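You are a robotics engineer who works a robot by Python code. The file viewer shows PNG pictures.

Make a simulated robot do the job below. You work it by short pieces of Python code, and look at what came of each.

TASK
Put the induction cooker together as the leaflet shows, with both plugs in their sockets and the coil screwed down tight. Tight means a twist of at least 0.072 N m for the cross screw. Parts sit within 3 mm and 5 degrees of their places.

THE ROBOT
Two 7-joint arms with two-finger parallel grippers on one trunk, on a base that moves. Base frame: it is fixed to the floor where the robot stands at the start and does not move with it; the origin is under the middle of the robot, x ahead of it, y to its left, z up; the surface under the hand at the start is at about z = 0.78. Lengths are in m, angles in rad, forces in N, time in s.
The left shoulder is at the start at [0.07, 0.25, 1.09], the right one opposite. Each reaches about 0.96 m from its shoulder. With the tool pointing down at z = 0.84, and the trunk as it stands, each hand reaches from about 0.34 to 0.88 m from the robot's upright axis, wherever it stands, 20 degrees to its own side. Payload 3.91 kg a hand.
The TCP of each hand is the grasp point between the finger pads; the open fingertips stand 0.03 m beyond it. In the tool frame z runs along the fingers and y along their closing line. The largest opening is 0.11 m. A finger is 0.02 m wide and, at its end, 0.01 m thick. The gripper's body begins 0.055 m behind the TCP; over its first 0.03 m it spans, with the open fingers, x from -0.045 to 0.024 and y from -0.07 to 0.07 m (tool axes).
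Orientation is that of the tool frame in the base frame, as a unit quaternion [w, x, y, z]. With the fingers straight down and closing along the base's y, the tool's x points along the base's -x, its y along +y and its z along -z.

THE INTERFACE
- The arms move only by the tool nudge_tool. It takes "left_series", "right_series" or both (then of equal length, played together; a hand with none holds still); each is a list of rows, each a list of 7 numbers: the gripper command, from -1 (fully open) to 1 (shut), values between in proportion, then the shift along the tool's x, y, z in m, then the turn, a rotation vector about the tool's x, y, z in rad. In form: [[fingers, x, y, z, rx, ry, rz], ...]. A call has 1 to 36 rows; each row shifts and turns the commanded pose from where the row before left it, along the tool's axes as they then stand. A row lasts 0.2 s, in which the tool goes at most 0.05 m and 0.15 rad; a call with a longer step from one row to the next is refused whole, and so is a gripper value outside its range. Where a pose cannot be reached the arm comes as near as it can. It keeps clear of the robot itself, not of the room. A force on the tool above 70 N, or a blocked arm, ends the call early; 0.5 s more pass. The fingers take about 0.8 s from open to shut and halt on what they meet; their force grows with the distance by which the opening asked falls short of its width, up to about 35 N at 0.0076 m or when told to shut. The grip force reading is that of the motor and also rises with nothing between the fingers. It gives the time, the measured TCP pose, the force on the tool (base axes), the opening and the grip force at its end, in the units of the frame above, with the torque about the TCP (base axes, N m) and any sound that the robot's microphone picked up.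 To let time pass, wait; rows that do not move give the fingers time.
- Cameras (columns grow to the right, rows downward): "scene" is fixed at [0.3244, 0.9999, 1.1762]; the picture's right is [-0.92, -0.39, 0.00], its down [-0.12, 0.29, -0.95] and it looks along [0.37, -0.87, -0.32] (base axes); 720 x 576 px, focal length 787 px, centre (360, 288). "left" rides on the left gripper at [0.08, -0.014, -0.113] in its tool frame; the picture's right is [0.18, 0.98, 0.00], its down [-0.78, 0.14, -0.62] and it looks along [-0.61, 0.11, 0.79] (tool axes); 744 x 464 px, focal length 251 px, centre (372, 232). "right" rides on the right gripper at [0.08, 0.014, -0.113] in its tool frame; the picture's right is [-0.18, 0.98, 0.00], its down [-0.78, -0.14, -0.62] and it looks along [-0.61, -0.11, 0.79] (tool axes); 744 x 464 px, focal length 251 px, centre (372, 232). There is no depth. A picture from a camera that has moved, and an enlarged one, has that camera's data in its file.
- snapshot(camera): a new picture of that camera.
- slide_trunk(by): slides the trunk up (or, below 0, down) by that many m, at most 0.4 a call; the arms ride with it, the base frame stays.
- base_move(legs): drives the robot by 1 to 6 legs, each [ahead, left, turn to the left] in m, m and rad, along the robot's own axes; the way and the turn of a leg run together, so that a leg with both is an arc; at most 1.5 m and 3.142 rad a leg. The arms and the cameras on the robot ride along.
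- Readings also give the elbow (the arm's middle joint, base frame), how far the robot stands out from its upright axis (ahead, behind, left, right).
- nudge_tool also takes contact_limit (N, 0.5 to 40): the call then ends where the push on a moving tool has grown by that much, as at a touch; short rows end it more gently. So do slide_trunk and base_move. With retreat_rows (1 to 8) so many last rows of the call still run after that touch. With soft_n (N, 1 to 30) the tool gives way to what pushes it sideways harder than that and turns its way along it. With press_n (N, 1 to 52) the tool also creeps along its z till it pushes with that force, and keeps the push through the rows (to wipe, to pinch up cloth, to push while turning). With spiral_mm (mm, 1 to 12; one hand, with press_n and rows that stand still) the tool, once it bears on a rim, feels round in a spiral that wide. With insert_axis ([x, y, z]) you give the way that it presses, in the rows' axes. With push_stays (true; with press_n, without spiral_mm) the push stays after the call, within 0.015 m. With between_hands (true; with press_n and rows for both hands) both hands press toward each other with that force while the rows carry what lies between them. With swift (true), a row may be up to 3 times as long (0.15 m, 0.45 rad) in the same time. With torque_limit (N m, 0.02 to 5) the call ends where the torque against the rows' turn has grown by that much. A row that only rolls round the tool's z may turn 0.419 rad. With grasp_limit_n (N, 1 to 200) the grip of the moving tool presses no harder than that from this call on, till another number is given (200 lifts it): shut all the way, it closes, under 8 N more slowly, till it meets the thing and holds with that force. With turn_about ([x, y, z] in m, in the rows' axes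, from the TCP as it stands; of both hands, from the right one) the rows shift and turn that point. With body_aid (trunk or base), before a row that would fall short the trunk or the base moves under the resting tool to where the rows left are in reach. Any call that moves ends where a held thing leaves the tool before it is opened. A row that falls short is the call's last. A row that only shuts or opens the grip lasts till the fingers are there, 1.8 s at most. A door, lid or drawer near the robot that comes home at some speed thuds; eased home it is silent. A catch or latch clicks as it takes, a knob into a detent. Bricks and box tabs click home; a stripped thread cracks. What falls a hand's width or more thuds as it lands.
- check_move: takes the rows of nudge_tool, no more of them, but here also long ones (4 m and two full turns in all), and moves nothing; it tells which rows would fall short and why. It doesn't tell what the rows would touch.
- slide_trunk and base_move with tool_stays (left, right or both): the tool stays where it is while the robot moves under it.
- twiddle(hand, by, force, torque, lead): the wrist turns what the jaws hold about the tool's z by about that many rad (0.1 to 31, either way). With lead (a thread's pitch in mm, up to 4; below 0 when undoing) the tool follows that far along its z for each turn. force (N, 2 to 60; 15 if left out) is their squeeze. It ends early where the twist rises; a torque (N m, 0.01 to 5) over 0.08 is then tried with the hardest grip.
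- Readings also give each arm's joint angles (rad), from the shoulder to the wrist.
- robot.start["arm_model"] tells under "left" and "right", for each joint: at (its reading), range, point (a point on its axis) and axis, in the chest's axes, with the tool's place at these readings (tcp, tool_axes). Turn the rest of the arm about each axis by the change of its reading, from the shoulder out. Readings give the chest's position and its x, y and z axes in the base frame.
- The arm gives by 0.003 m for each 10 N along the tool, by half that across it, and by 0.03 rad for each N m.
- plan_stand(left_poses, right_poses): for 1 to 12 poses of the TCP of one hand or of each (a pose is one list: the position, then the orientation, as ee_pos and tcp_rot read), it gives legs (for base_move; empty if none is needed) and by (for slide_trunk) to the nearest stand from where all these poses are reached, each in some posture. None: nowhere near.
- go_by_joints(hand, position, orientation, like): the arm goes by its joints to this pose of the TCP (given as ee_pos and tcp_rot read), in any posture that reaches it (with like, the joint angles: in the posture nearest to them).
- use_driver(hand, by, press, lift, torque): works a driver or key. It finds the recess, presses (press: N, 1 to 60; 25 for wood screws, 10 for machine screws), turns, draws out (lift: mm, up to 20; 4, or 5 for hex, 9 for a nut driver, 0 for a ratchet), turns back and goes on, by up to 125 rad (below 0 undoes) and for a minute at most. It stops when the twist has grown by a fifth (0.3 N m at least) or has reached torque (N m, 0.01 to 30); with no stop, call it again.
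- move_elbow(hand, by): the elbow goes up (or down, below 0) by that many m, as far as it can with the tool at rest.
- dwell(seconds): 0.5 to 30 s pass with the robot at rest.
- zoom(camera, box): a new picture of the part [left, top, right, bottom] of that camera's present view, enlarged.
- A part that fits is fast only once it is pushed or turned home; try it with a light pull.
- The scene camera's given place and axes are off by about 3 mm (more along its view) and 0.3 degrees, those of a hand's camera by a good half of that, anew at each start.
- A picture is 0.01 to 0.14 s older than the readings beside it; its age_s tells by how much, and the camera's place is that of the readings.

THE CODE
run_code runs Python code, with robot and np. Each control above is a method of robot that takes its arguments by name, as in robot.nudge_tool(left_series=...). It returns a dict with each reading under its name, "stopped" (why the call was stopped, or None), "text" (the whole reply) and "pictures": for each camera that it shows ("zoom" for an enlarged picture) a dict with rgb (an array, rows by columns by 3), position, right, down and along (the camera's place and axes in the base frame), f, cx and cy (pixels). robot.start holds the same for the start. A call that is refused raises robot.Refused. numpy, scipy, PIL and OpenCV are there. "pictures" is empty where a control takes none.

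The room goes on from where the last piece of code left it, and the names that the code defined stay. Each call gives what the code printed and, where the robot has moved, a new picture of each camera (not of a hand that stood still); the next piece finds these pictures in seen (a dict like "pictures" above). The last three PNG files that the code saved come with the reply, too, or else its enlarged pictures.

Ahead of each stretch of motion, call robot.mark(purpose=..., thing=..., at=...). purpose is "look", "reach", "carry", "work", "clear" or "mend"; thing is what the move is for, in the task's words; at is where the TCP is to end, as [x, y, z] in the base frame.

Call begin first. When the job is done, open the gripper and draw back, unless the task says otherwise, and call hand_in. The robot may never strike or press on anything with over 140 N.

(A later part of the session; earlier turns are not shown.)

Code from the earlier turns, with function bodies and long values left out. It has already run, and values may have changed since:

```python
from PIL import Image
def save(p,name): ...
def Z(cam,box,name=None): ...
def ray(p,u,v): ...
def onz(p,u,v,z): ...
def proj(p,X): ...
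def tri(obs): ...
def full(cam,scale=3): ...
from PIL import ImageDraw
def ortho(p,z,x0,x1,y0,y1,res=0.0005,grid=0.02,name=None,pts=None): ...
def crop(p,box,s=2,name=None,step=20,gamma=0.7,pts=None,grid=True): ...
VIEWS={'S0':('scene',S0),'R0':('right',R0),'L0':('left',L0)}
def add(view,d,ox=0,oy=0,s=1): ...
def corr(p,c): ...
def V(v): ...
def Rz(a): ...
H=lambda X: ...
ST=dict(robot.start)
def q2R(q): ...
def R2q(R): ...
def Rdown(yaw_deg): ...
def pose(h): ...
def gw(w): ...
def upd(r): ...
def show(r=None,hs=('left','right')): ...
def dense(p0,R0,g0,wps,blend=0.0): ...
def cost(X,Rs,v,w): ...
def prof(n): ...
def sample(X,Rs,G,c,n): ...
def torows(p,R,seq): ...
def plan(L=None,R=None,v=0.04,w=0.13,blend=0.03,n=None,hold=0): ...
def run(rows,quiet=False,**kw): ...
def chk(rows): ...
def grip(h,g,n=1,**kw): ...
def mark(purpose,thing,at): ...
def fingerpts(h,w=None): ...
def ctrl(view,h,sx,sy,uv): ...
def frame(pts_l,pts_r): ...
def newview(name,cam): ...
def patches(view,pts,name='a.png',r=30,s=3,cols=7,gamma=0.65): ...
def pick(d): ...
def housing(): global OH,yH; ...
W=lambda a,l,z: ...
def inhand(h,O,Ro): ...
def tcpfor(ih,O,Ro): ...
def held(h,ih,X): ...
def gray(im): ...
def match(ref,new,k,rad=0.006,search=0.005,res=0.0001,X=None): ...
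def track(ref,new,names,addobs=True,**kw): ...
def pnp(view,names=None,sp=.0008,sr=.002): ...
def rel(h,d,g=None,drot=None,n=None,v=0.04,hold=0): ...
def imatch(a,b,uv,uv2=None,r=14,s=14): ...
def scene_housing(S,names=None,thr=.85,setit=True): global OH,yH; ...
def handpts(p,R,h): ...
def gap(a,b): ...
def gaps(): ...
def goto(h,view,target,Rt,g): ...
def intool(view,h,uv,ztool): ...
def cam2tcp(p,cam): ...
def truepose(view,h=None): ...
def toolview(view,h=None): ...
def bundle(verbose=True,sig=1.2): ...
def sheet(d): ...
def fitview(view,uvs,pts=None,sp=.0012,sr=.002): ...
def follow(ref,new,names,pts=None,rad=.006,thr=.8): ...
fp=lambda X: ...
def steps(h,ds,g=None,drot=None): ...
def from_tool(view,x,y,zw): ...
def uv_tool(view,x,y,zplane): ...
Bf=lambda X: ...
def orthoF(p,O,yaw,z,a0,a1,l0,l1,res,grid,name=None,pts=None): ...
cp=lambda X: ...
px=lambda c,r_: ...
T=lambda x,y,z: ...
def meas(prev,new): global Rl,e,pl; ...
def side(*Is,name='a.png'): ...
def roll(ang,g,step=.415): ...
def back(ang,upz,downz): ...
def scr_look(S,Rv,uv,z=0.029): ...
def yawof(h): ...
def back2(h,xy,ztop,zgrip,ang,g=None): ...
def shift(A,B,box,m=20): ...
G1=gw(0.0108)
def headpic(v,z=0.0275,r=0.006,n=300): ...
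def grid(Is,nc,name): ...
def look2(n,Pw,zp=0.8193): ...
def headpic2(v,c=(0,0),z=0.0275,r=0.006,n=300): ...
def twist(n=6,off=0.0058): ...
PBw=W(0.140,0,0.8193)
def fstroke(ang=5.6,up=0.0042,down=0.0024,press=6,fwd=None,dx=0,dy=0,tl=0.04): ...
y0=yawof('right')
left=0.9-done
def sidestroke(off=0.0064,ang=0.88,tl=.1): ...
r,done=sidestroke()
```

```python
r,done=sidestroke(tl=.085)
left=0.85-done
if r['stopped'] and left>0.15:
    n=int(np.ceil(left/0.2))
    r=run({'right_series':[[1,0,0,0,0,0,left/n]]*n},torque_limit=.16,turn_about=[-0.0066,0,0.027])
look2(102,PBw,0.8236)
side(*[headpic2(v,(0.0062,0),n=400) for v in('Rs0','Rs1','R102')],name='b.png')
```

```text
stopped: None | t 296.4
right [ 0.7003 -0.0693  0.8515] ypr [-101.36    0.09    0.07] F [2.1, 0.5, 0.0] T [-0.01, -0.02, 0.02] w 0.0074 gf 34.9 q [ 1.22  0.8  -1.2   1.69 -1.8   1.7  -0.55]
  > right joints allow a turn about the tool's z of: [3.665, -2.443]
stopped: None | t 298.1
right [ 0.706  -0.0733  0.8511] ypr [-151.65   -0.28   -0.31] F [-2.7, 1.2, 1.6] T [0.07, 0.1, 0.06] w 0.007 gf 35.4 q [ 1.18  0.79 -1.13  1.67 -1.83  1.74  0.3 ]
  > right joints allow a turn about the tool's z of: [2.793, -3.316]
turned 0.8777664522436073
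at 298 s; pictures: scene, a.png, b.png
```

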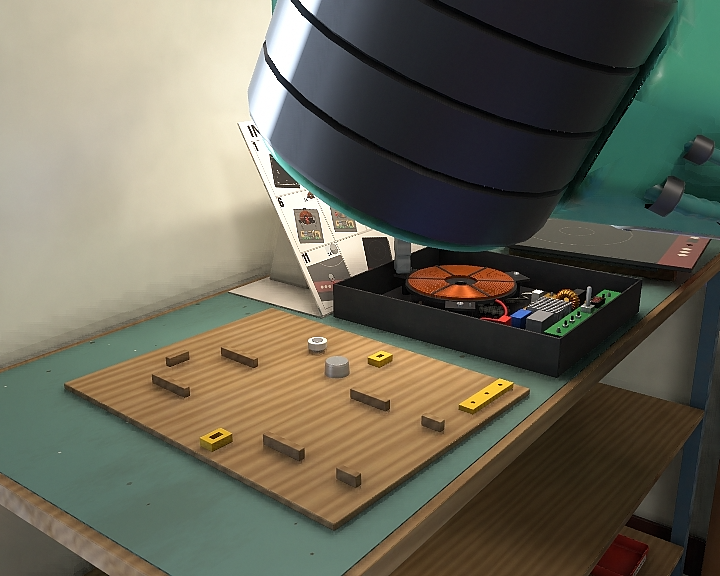

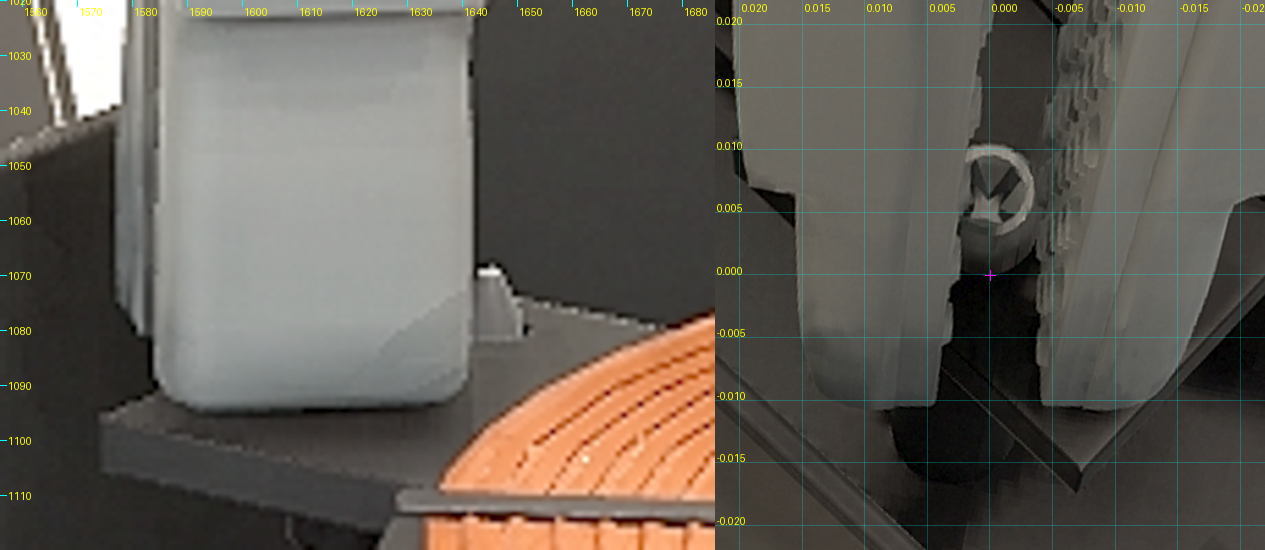

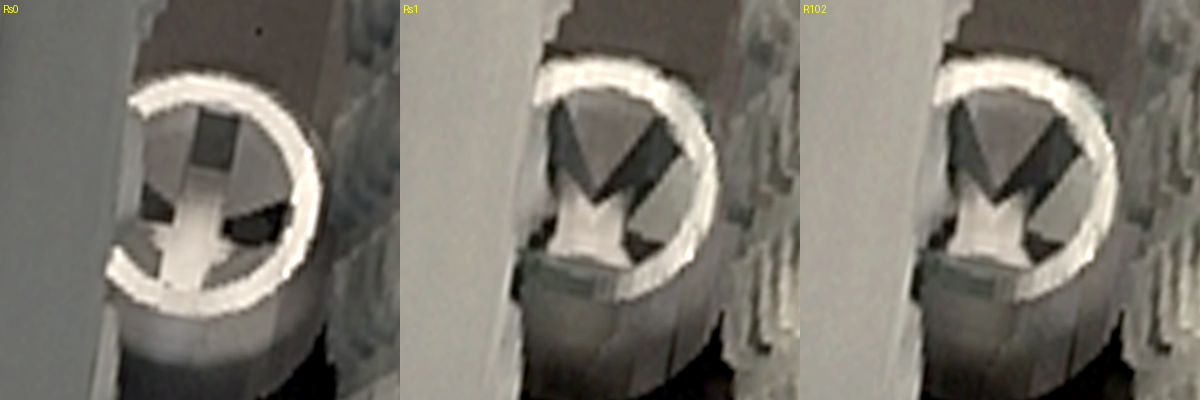

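```python
off=0.0066
r=run({'right_series':[[G1,0,0,0,0,0,0]]+[[G1,0,0,0,0,0,-a] for a in [.18,.26,.26,.18]]+[[G1,0,0,0.0012,0,0,0],[G1,0,0,0,0,0,0],[G1,0,0,0,0,0,0]]},turn_about=[-off,0,0.027])
print(r['right_mean force'])
look2(103,PBw,0.8236)
```

```text
stopped: None | t 300.2
right [ 0.7009 -0.0708  0.85  ] ypr [-101.28    0.5     0.11] F [2.0, -0.1, 1.8] T [0.01, 0.02, -0.02] w 0.0105 gf 0.1 q [ 1.21  0.81 -1.19  1.69 -1.81  1.7  -0.56]
  > right joints allow a turn about the tool's z of: [3.665, -2.443]
[0.7, -0.14, 2.0]
at 300 s; pictures: scene, right, a.png
```

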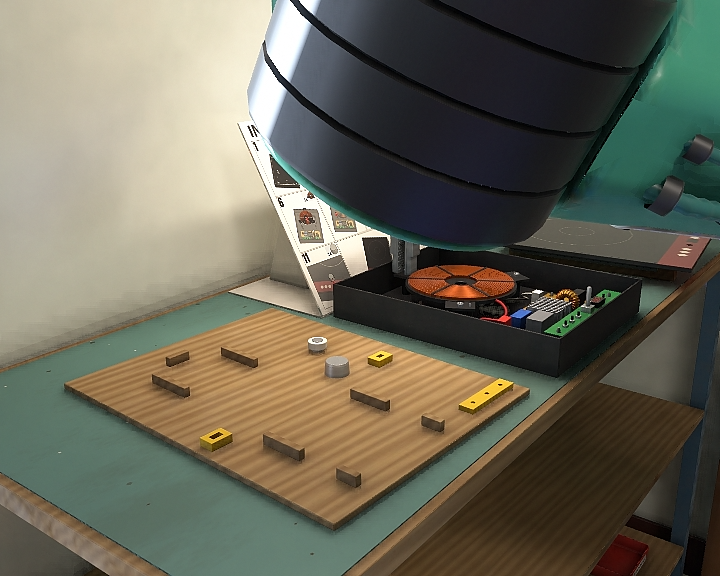

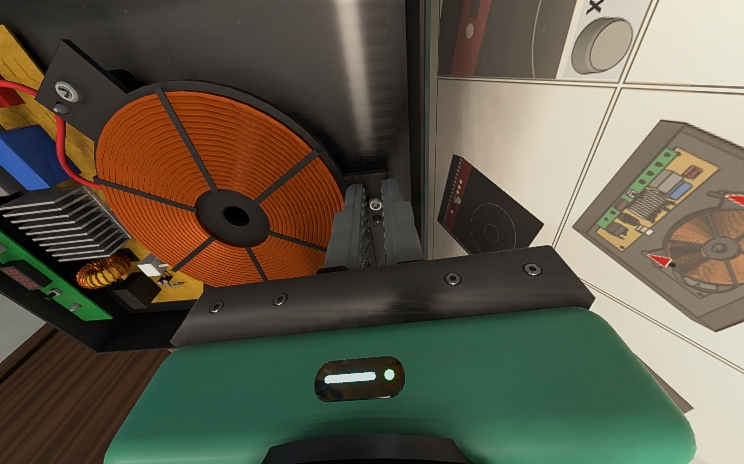

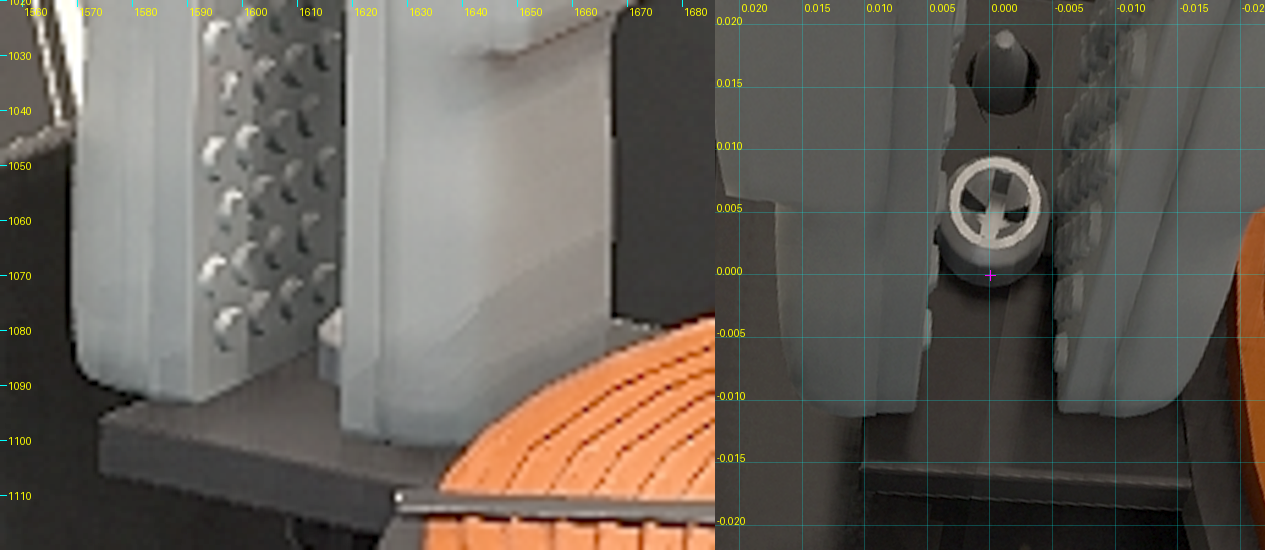

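```python
r=run({'right_series':[[1,0,0,0,0,0,0],[1,0,0,0,0,0,0],[1,0,0,0,0,0,0]]});print(r['right_mean force'])
newview('Rs0','right');y0=yawof('right')
r=run({'right_series':[[1,0,0,0,0,0,a] for a in [.15,.2,.2,.2,.12]]},torque_limit=.085,turn_about=[-0.0062,0,0.027])
look2(104,PBw,0.8236)
side(*[headpic2(v,(0.0062,0),n=400) for v in('Rs0','R104')],name='b.png')
```

```text
stopped: None | t 301.4
right [ 0.701  -0.0702  0.8496] ypr [-101.28    0.5     0.11] F [0.8, -0.6, 3.1] T [-0.06, 0.01, 0.02] w 0.0078 gf 35.2 q [ 1.21  0.8  -1.19  1.69 -1.81  1.7  -0.55]
  > right joints allow a turn about the tool's z of: [3.665, -2.443]
[-0.03, -0.73, 2.54]
stopped: None | t 303.3
right [ 0.7053 -0.0736  0.8505] ypr [-151.18    0.09   -0.33] F [-1.5, 2.5, 1.2] T [0.04, 0.04, 0.09] w 0.0077 gf 34.9 q [ 1.17  0.79 -1.13  1.67 -1.83  1.74  0.3 ]
  > right joints allow a turn about the tool's z of: [2.793, -3.316]
at 303 s; pictures: scene, right, a.png, b.png
```

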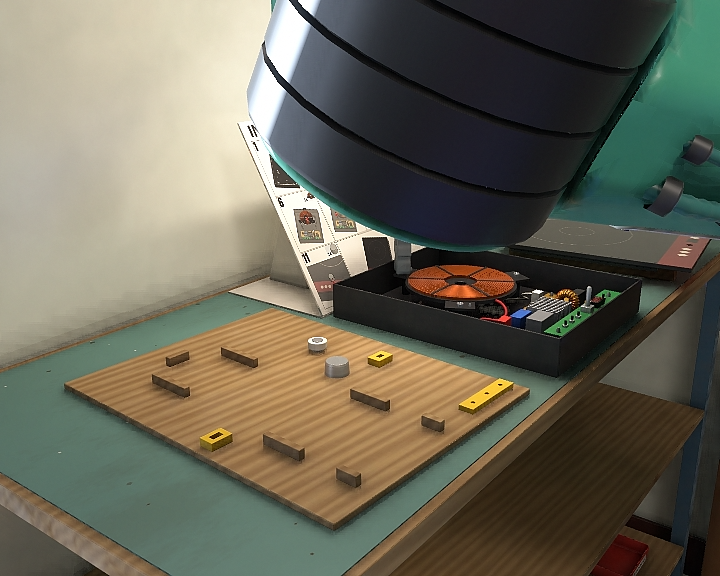

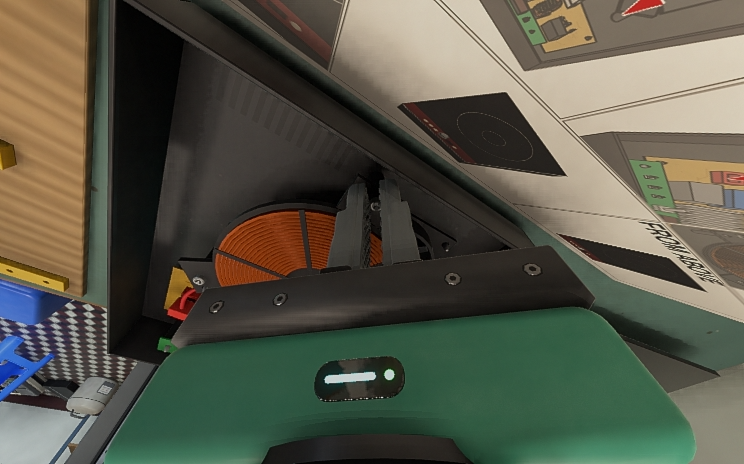

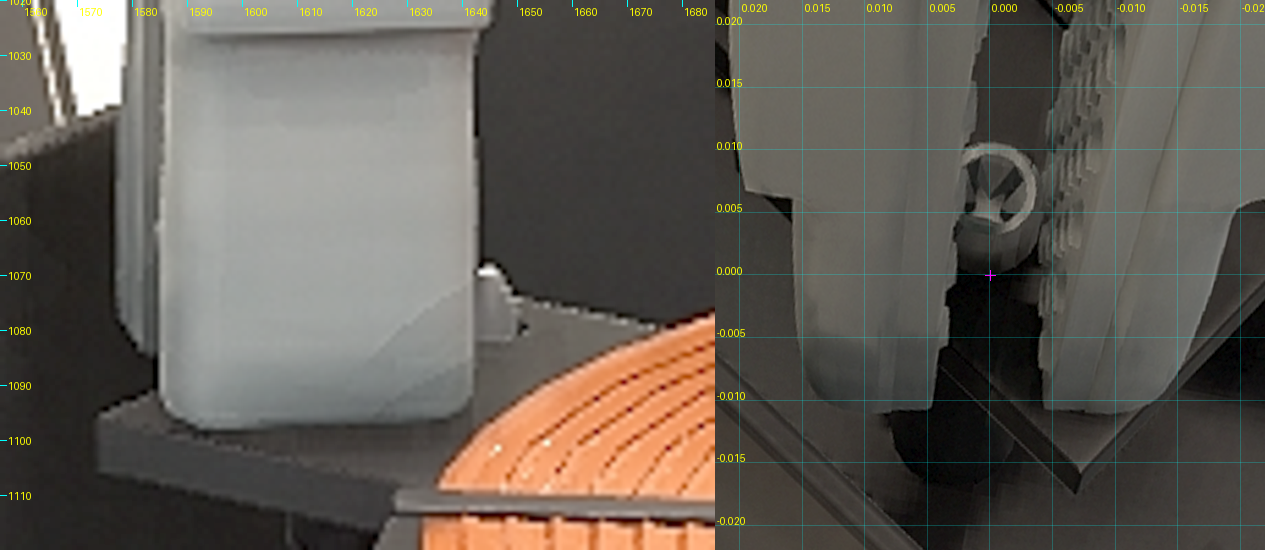

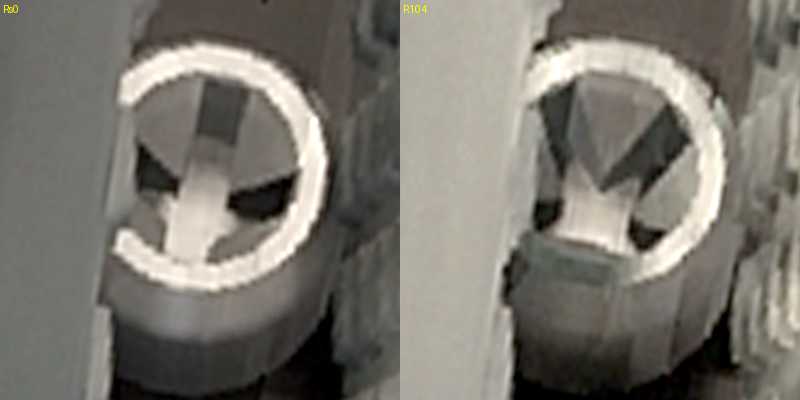

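```python
twist(8,0.0066)
```

```text
twist about the screw [ 0.007  0.029  0.028  0.018  0.008 -0.021  0.03   0.017] mean 0.014 F [-0.85  2.42  0.45]
at 307 s; pictures: scene
```

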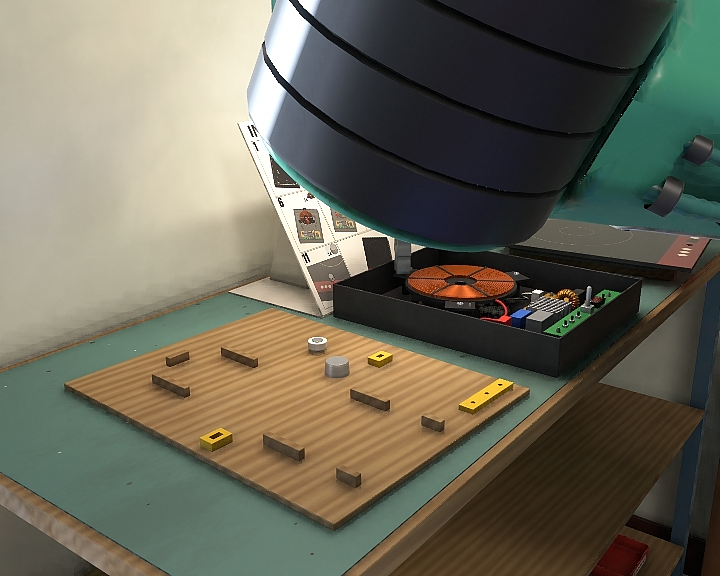

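```python
off=0.0066
r=run({'right_series':[[G1,0,0,0,0,0,0]]+[[G1,0,0,0,0,0,-a] for a in [.18,.26,.26,.17]]+[[G1,0,0,0,0,0,0],[1,0,0,0,0,0,0],[1,0,0,0,0,0,0],[1,0,0,0,0,0,0]]},turn_about=[-off,0,0.027]);print(r['right_mean force'])
newview('Rs0','right');y0=yawof('right')
r=run({'right_series':[[1,0,0,0,0,0,a] for a in [.1,.13,.13,.13]]},torque_limit=.074,turn_about=[-0.0062,0,0.027])
print('turned',np.radians(y0-yawof('right')))
look2(105,PBw,0.8236)
side(*[headpic2(v,(0.0062,0),n=400) for v in('Rs0','R105')],name='b.png')
```

```text
stopped: None | t 309.7
right [ 0.7012 -0.069   0.8496] ypr [-101.2     0.27    0.22] F [-0.7, 1.2, 1.1] T [-0.02, 0.03, -0.01] w 0.0078 gf 35.0 q [ 1.21  0.8  -1.19  1.69 -1.81  1.7  -0.55]
  > right joints allow a turn about the tool's z of: [3.665, -2.443]
[0.09, 0.92, -0.06]
stopped: stopped in row 3 (right hand): the torque grew by the amount asked; the commanded pose is now the measured one | t 310.6
right [ 0.7008 -0.0705  0.8499] ypr [-104.95    0.14   -0.18] F [-1.0, 1.3, 0.3] T [-0.02, -0.01, 0.02] w 0.0078 gf 35.3 q [ 1.21  0.8  -1.19  1.69 -1.81  1.71 -0.49]
  > right joints allow a turn about the tool's z of: [3.491, -2.443]
  > stopped in row 3 (right hand): the torque grew by the amount asked; the commanded pose is now the measured one
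turned 0.06560458340212688
at 311 s; pictures: scene, right, a.png, b.png
```

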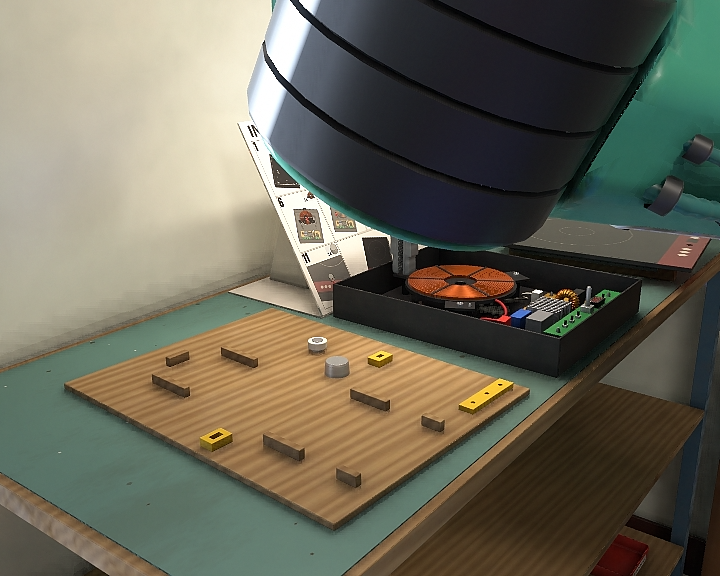

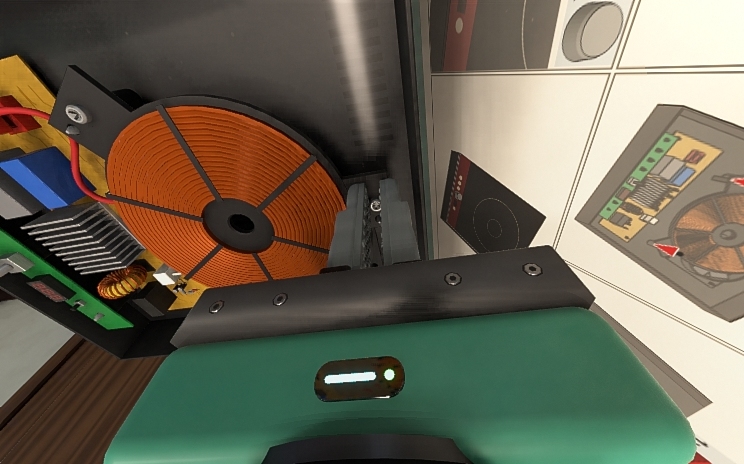

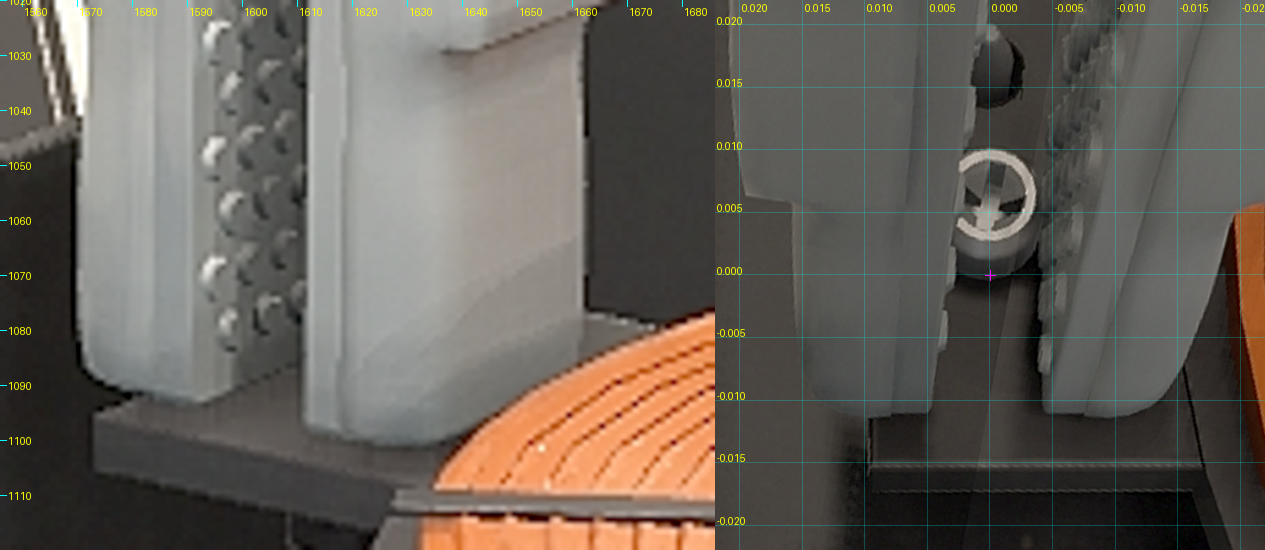

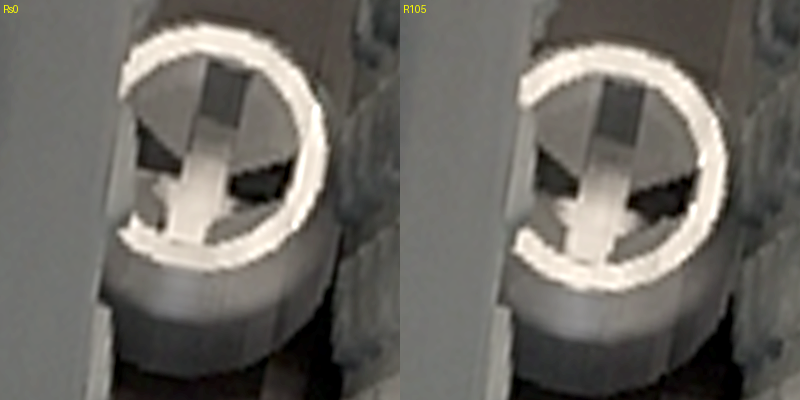

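```python
def trial(tl,rows=(.03,.045,.045,.045),off=0.0063):
    y0=yawof('right')
    r=run({'right_series':[[1,0,0,0,0,0,a] for a in rows]},torque_limit=tl,turn_about=[-off,0,0.027],quiet=True)
    print(tl,r['stopped'],'turned %.3f'%np.radians(y0-yawof('right')),'yaw %.1f'%yawof('right'),'F',r['right_force'],'T',r['right_torque'],'w',r['right_width'],r['right_gripper_force'])
    return r
r=trial(0.08)
```

```text
0.08 None turned 0.159 yaw -114.1 F [0.8, 0.7, 2.3] T [-0.02, 0.0, 0.05] w 0.0078 34.7
at 312 s; pictures: scene, right
```

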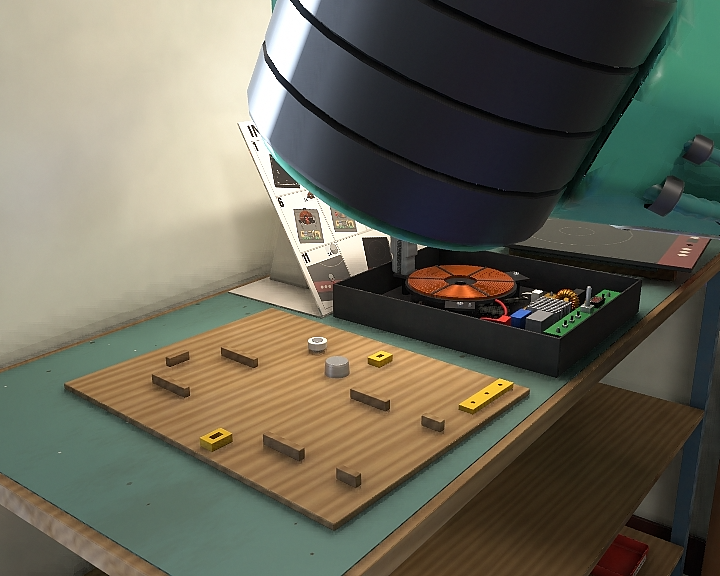

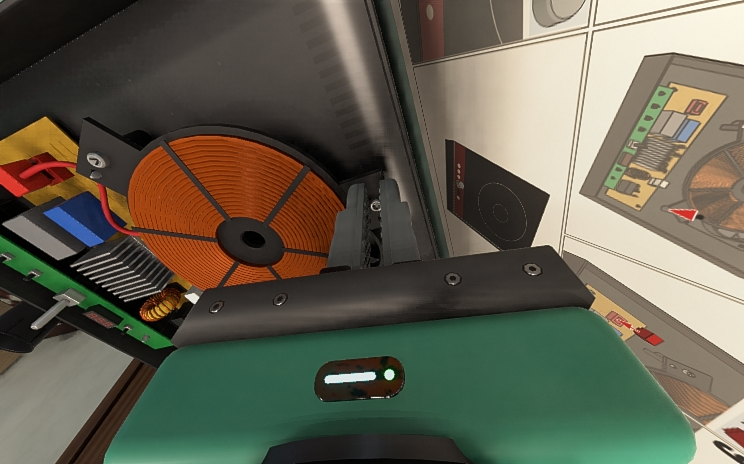

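```python
r=trial(0.072,rows=(.03,.04,.04))
if not r['stopped']: r=trial(0.062,rows=(.03,.04,.04))
```

```text
0.072 None turned 0.115 yaw -120.7 F [0.6, -0.1, 0.9] T [0.0, 0.01, 0.07] w 0.0082 35.0
0.062 None turned 0.108 yaw -126.9 F [-1.1, 1.3, 0.1] T [0.02, 0.01, 0.03] w 0.0076 35.2
at 314 s; pictures: scene, right
```

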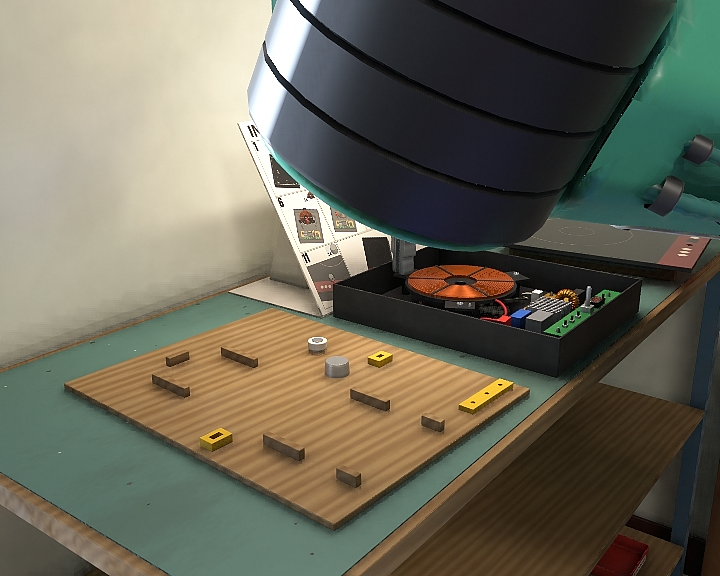

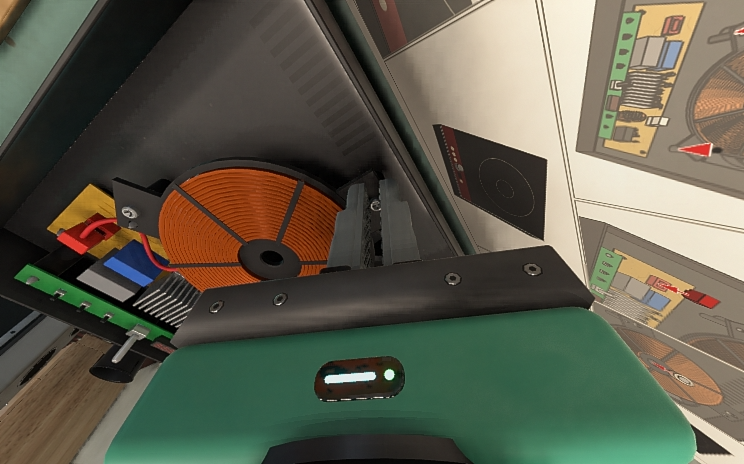

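```python
A_=np.array([0.74,-0.707,0.795]);B_=np.array([0.786,-0.481,0.785])
c=[]
for k,(cam,p) in VIEWS.items():
    if k.startswith('Rs'):continue
    q=V(k);a=proj(q,A_);b=proj(q,B_);H_,W_=p['rgb'].shape[:2]
    d=(0.5*(A_+B_)-q['position'])@q['along']
    if d>0.05 and all(0<u<W_ and 0<v<H_ for u,v in(a,b)):c.append((round(float(np.linalg.norm(a-b))),k,a,b))
c.sort(key=lambda x:-x[0]);print([(x[0],x[1]) for x in c])
Is=[]
for L_,k,a,b in [x for x in c if x[1][0]!='S'][:12]:
    m=(a+b)/2;s=max(L_*0.9,120)
    I=crop(VIEWS[k][1],[m[0]-s,m[1]-s*.75,m[0]+s,m[1]+s*.75],190/s,None,grid=False).resize((380,285));ImageDraw.Draw(I).text((3,3),k,fill=(255,255,0));Is.append(I)
grid(Is,4,'a.png')
Image.fromarray(VIEWS['S0'][1]['rgb']).resize((1440,1152)).save('b.png')
Image.fromarray(VIEWS['R0'][1]['rgb']).resize((1488,928)).save('c.png')
```

```text
[(545, 'R14'), (533, 'R13'), (524, 'R0'), (493, 'R57'), (476, 'R42'), (473, 'R41'), (470, 'R40'), (449, 'R58'), (404, 'R62'), (404, 'R64'), (348, 'R39'), (346, 'R67'), (339, 'R38'), (339, 'R66'), (279, 'L7'), (278, 'L6'), (277, 'L3'), (277, 'L4'), (277, 'L5'), (262, 'R80'), (259, 'R79'), (251, 'R95'), (251, 'R96'), (244, 'L8'), (240, 'R88'), (226, 'S0'), (226, 'S1'), (226, 'S2'), (226, 'S3'), (226, 'S5'), (226, 'S6'), (226, 'S7'), (226, 'S8'), (226, 'S13'), (226, 'S14'), (226, 'S15'), (226, 'S16'), (226, 'S17'), (226, 'S18'), (226, 'S19'), (226, 'S21'), (226, 'S22'), (226, 'S26'), (226, 'S27'), (226, 'S28'), (226, 'S33'), (226, 'S38'), (226, 'S39'), (226, 'S40'), (226, 'S41'), (226, 'S42'), (226, 'S43'), (226, 'S44'), (226, 'S45'), (226, 'S46'), (226, 'S47'), (226, 'S48'), (226, 'S49'), (226, 'S50'), (226, 'S51'), (226, 'S52'), (226, 'S53'), (226, 'S54'), (226, 'S55'), (226, 'S56'), (226, 'S57'), (226, 'S58'), (226, 'S59'), (226, 'S61'),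 (226, 'S63'), (226, 'S65'), (226, 'S66'), (226, 'S67'), (226, 'S68'), (226, 'S69'), (226, 'S70'), (226, 'S71'), (226, 'S72'), (226, 'S73'), (226, 'S74'), (226, 'S75'), (226, 'S76'), (226, 'S77'), (226, 'S78'), (226, 'S79'), (226, 'S80'), (226, 'S81'), (226, 'S82'), (226, 'S83'), (226, 'S84'), (226, 'S85'), (226, 'S86'), (226, 'S87'), (226, 'S88'), (226, 'S89'), (226, 'S90'), (226, 'S91'), (226, 'S92'), (226, 'S93'), (226, 'S94'), (226, 'S95'), (226, 'S96'), (226, 'S97'), (226, 'S98'), (226, 'S100'), (226, 'S101'), (226, 'S102'), (226, 'S103'), (226, 'S104'), (226, 'S105'), (220, 'R86'), (220, 'R105'), (219, 'R97'), (219, 'R103'), (218, 'R85'), (218, 'R87'), (218, 'R98'), (176, 'L9'), (126, 'L1')]
at 314 s; pictures: a.png, b.png, c.png
```

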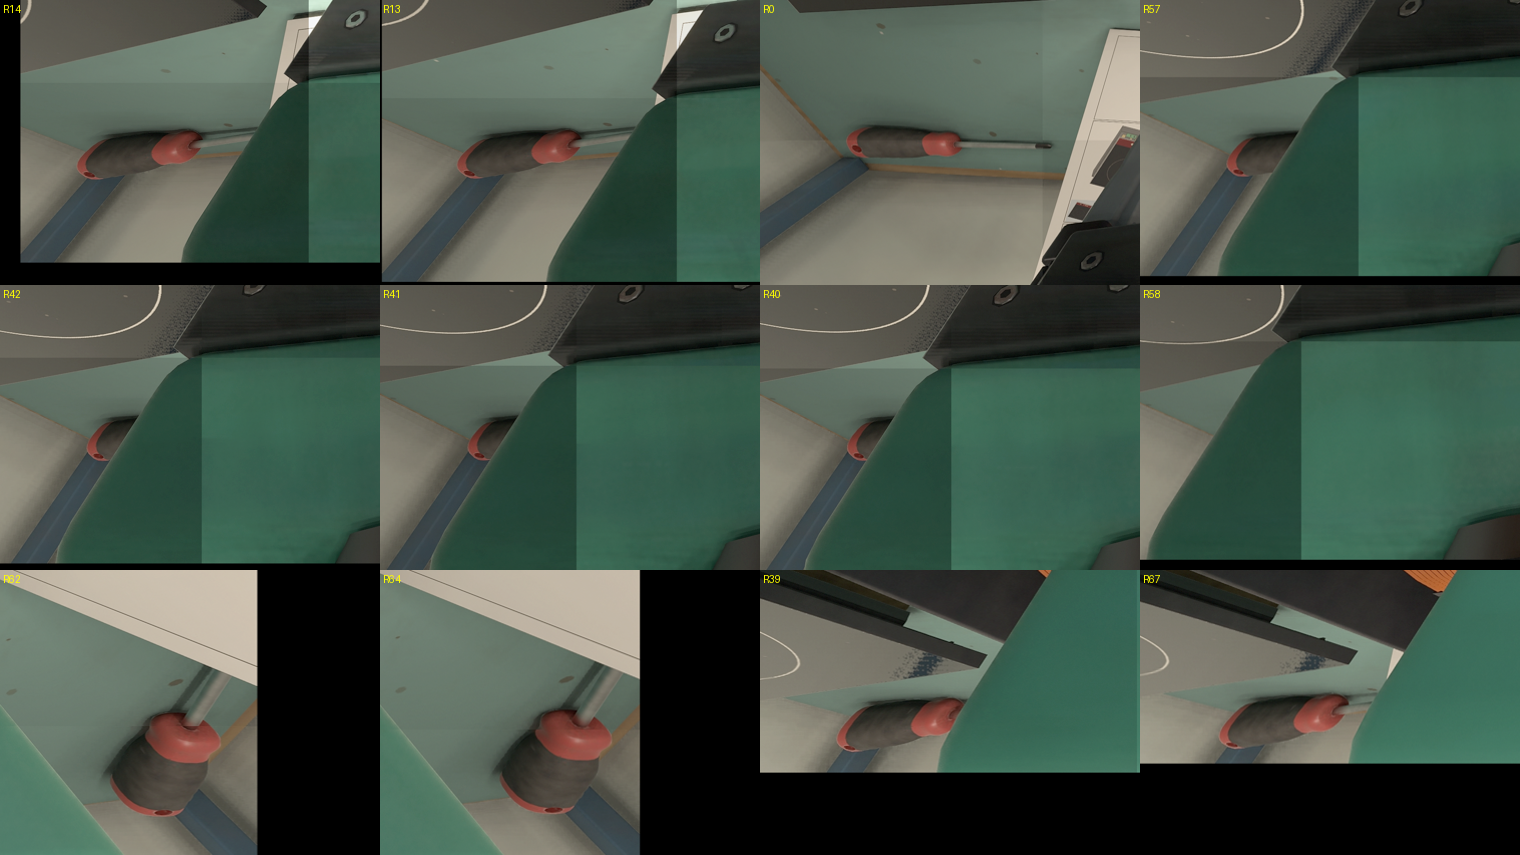

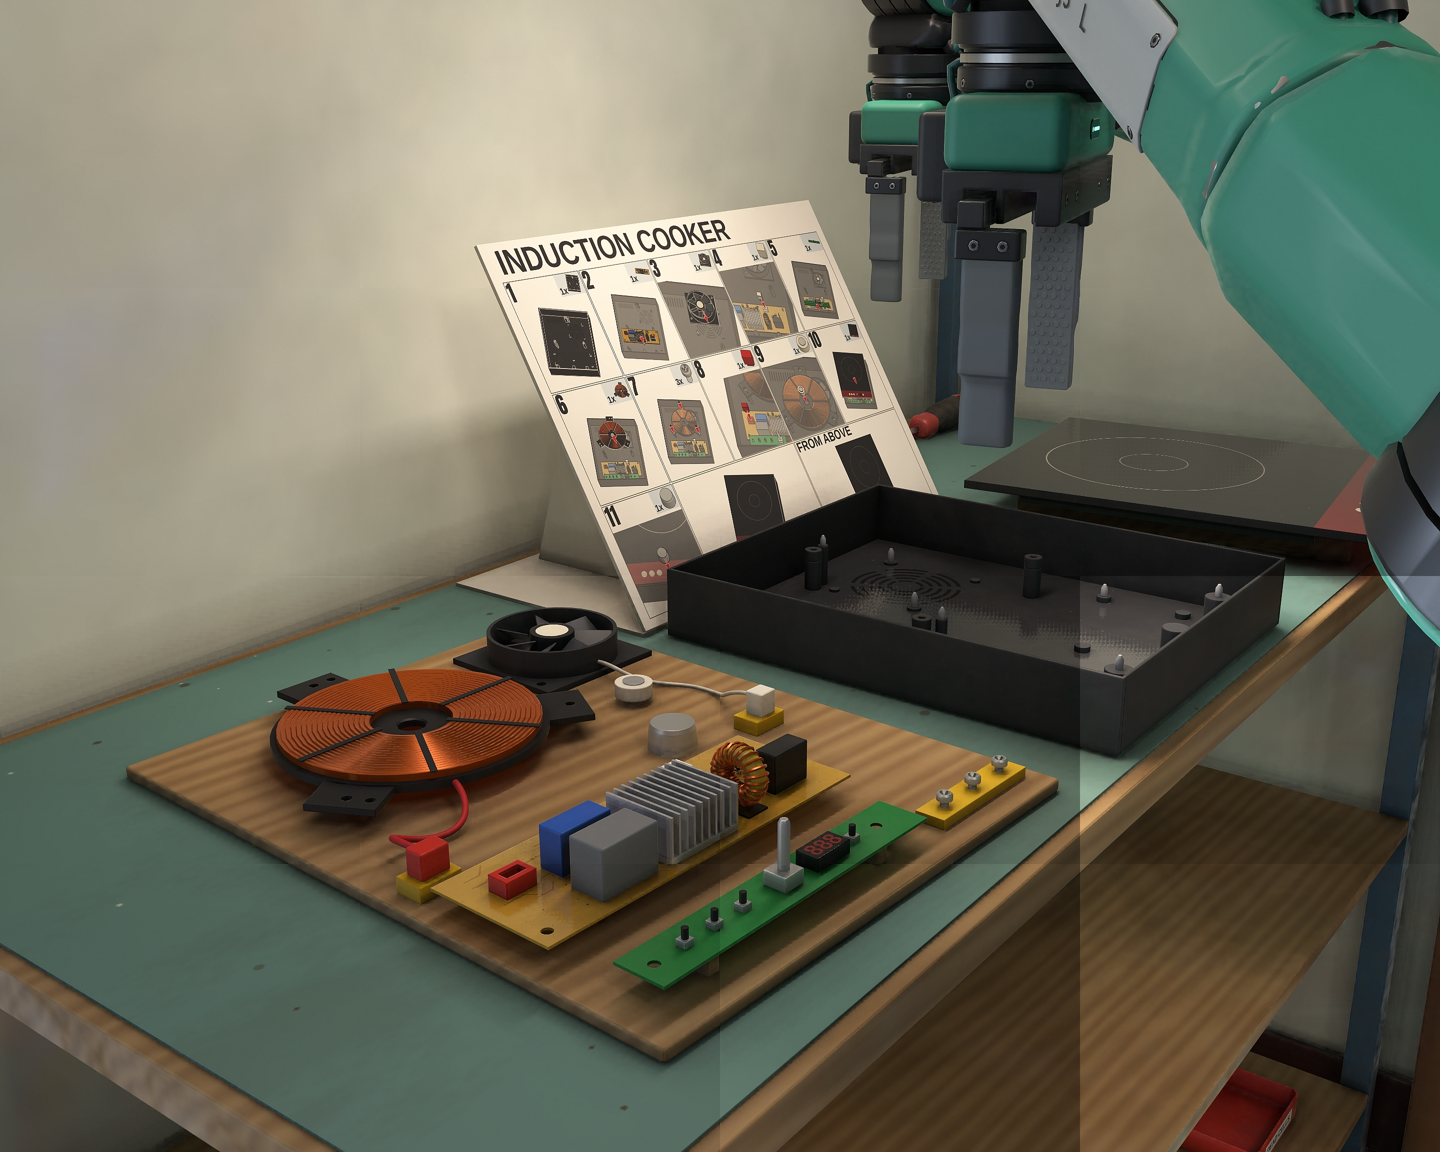

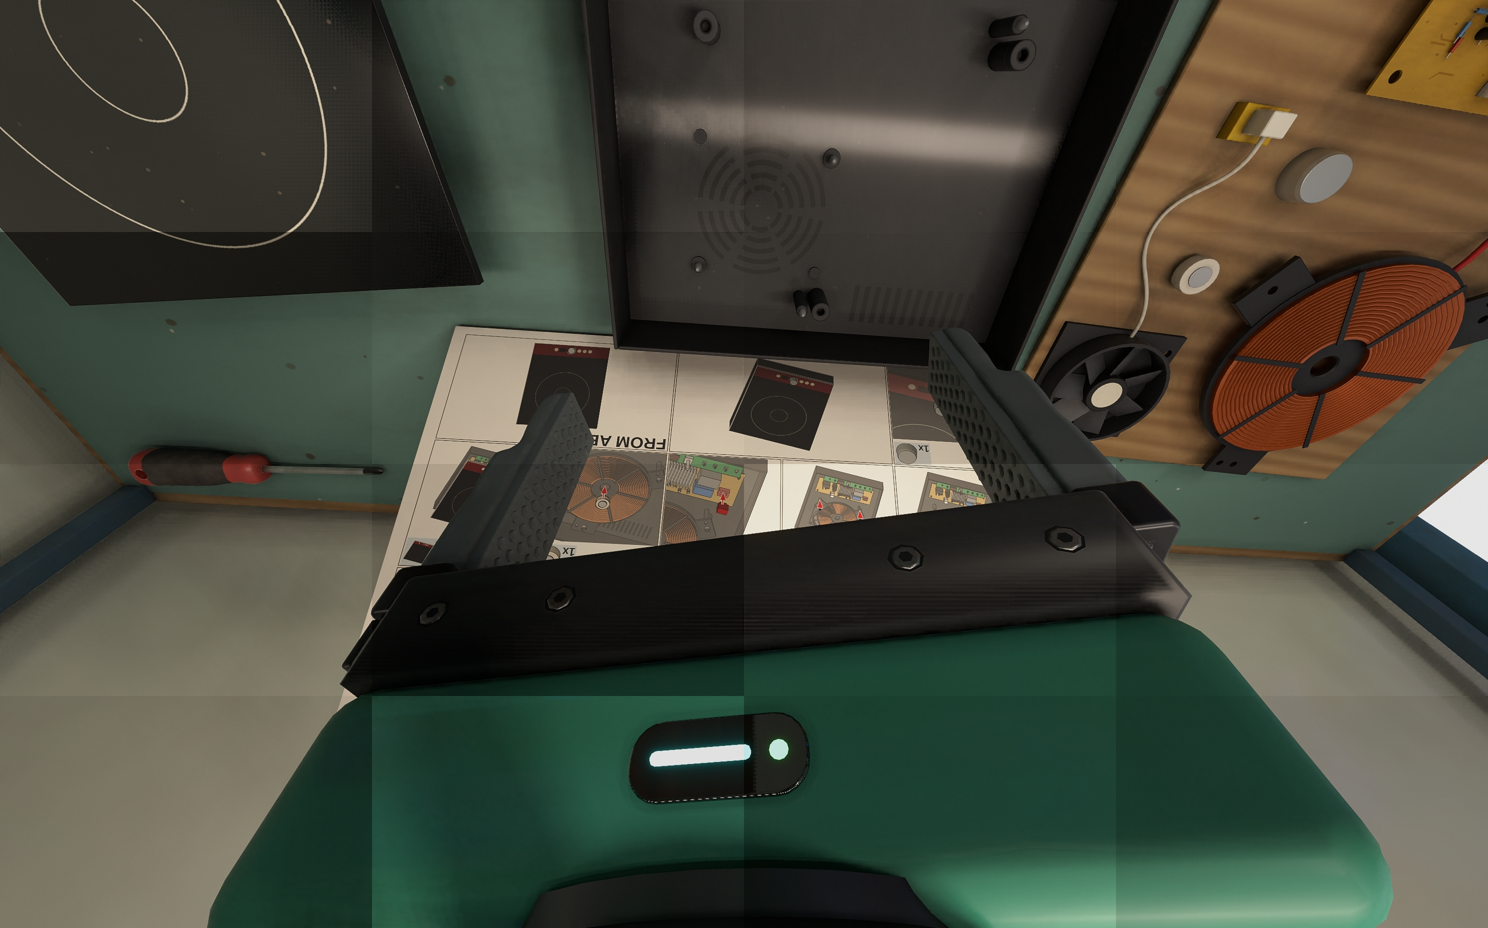

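```python
out=[]
for i in range(10):
    t0=ST['t'];y0=yawof('right')
    r=run({'right_series':[[1,0,0,0,0,0,0.02]]},turn_about=[-0.0063,0,0.027],quiet=True)
    p,R=pose('right');rr=R@np.array([-0.0063,0,0]);F=np.array(r['right_force'])
    out.append(r['right_torque'][2]-np.cross(rr,F)[2]);print(round(r['t']-t0,2),'turned %.3f'%np.radians(y0-yawof('right')),F,r['right_torque'],round(out[-1],3),r['right_width'])
print(np.mean(out),np.std(out))
```

```text
0.5 turned 0.021 [-2.2  1.2  0.1] [0.03, 0.04, 0.07] 0.086 0.0076
0.4 turned 0.022 [-0.2  1.2  0.6] [0.03, 0.0, 0.04] 0.046 0.0077
0.5 turned 0.015 [-0.7  1.1 -0.8] [0.03, 0.0, 0.04] 0.048 0.0077
0.4 turned 0.020 [0.7 0.9 0.5] [0.0, -0.02, 0.05] 0.05 0.0077
0.5 turned 0.022 [-2.5  0.2 -0.4] [0.01, 0.04, 0.03] 0.042 0.0077
0.6 turned 0.023 [ 0.6 -1.9  0.7] [-0.02, -0.08, 0.04] 0.029 0.0077
0.4 turned 0.018 [-0.4 -2.6 -1. ] [-0.08, 0.02, 0.06] 0.05 0.0077
0.3 turned 0.013 [-1.4 -3.   1.1] [-0.05, 0.03, 0.1] 0.093 0.0077
0.4 turned 0.026 [-1.4 -2.8  0.2] [-0.1, 0.0, 0.06] 0.053 0.0075
0.5 turned 0.023 [-3.  -1.3  0.6] [-0.05, 0.07, 0.0] 0.006 0.0075
0.050330730232731956 0.023486684463062558
at 319 s; pictures: scene, right
```

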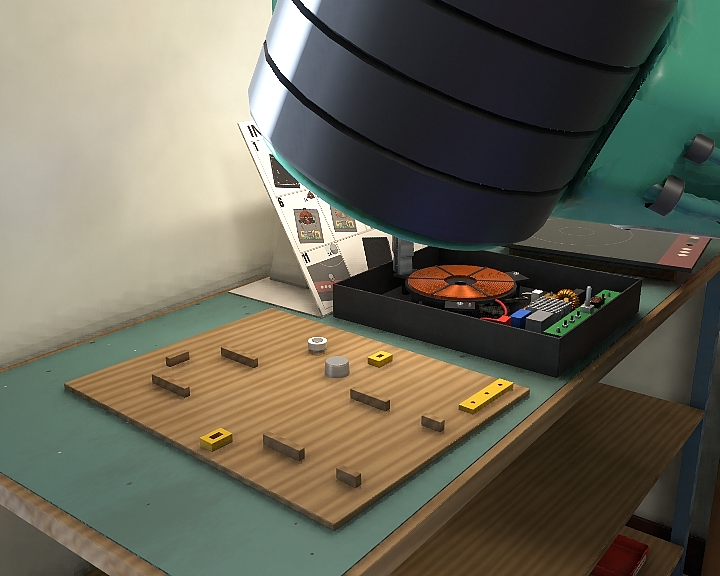

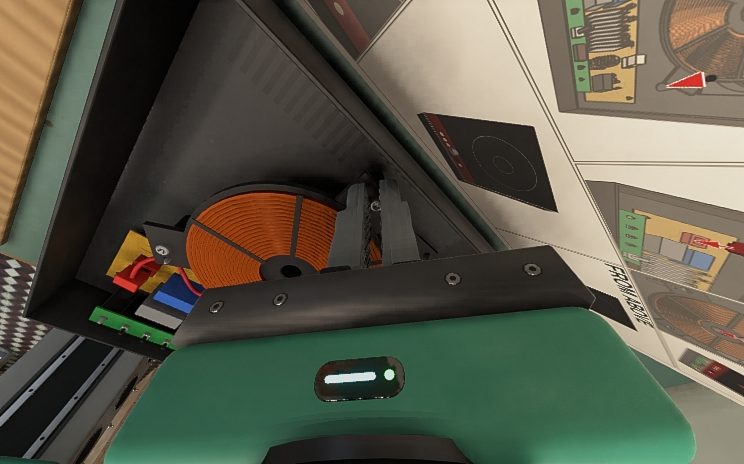

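```python
print(yawof('right'))
ang=np.radians(yawof('right')+158)
r=run({'right_series':[[G1,0,0,0,0,0,0],[G1,0,0,-0.0062,0,0,0],[G1,-0.0058,0,0,0,0,0]]+roll(ang,G1)})
look2(106,PBw,0.8236)
headpic2('R106',(0.0,0),z=0.032,n=500).save('b.png')
```

```text
-138.52564587465568
stopped: None | t 320.1
right [ 0.6998 -0.0767  0.8568] ypr [-158.21    0.4    -0.27] F [0.0, 0.5, -0.7] T [0.02, 0.03, -0.01] w 0.0106 gf 0.0 q [ 1.17  0.8  -1.12  1.7  -1.83  1.75  0.43]
  > right joints allow a turn about the tool's z of: [2.618, -3.316]
at 320 s; pictures: scene, right, a.png, b.png
```

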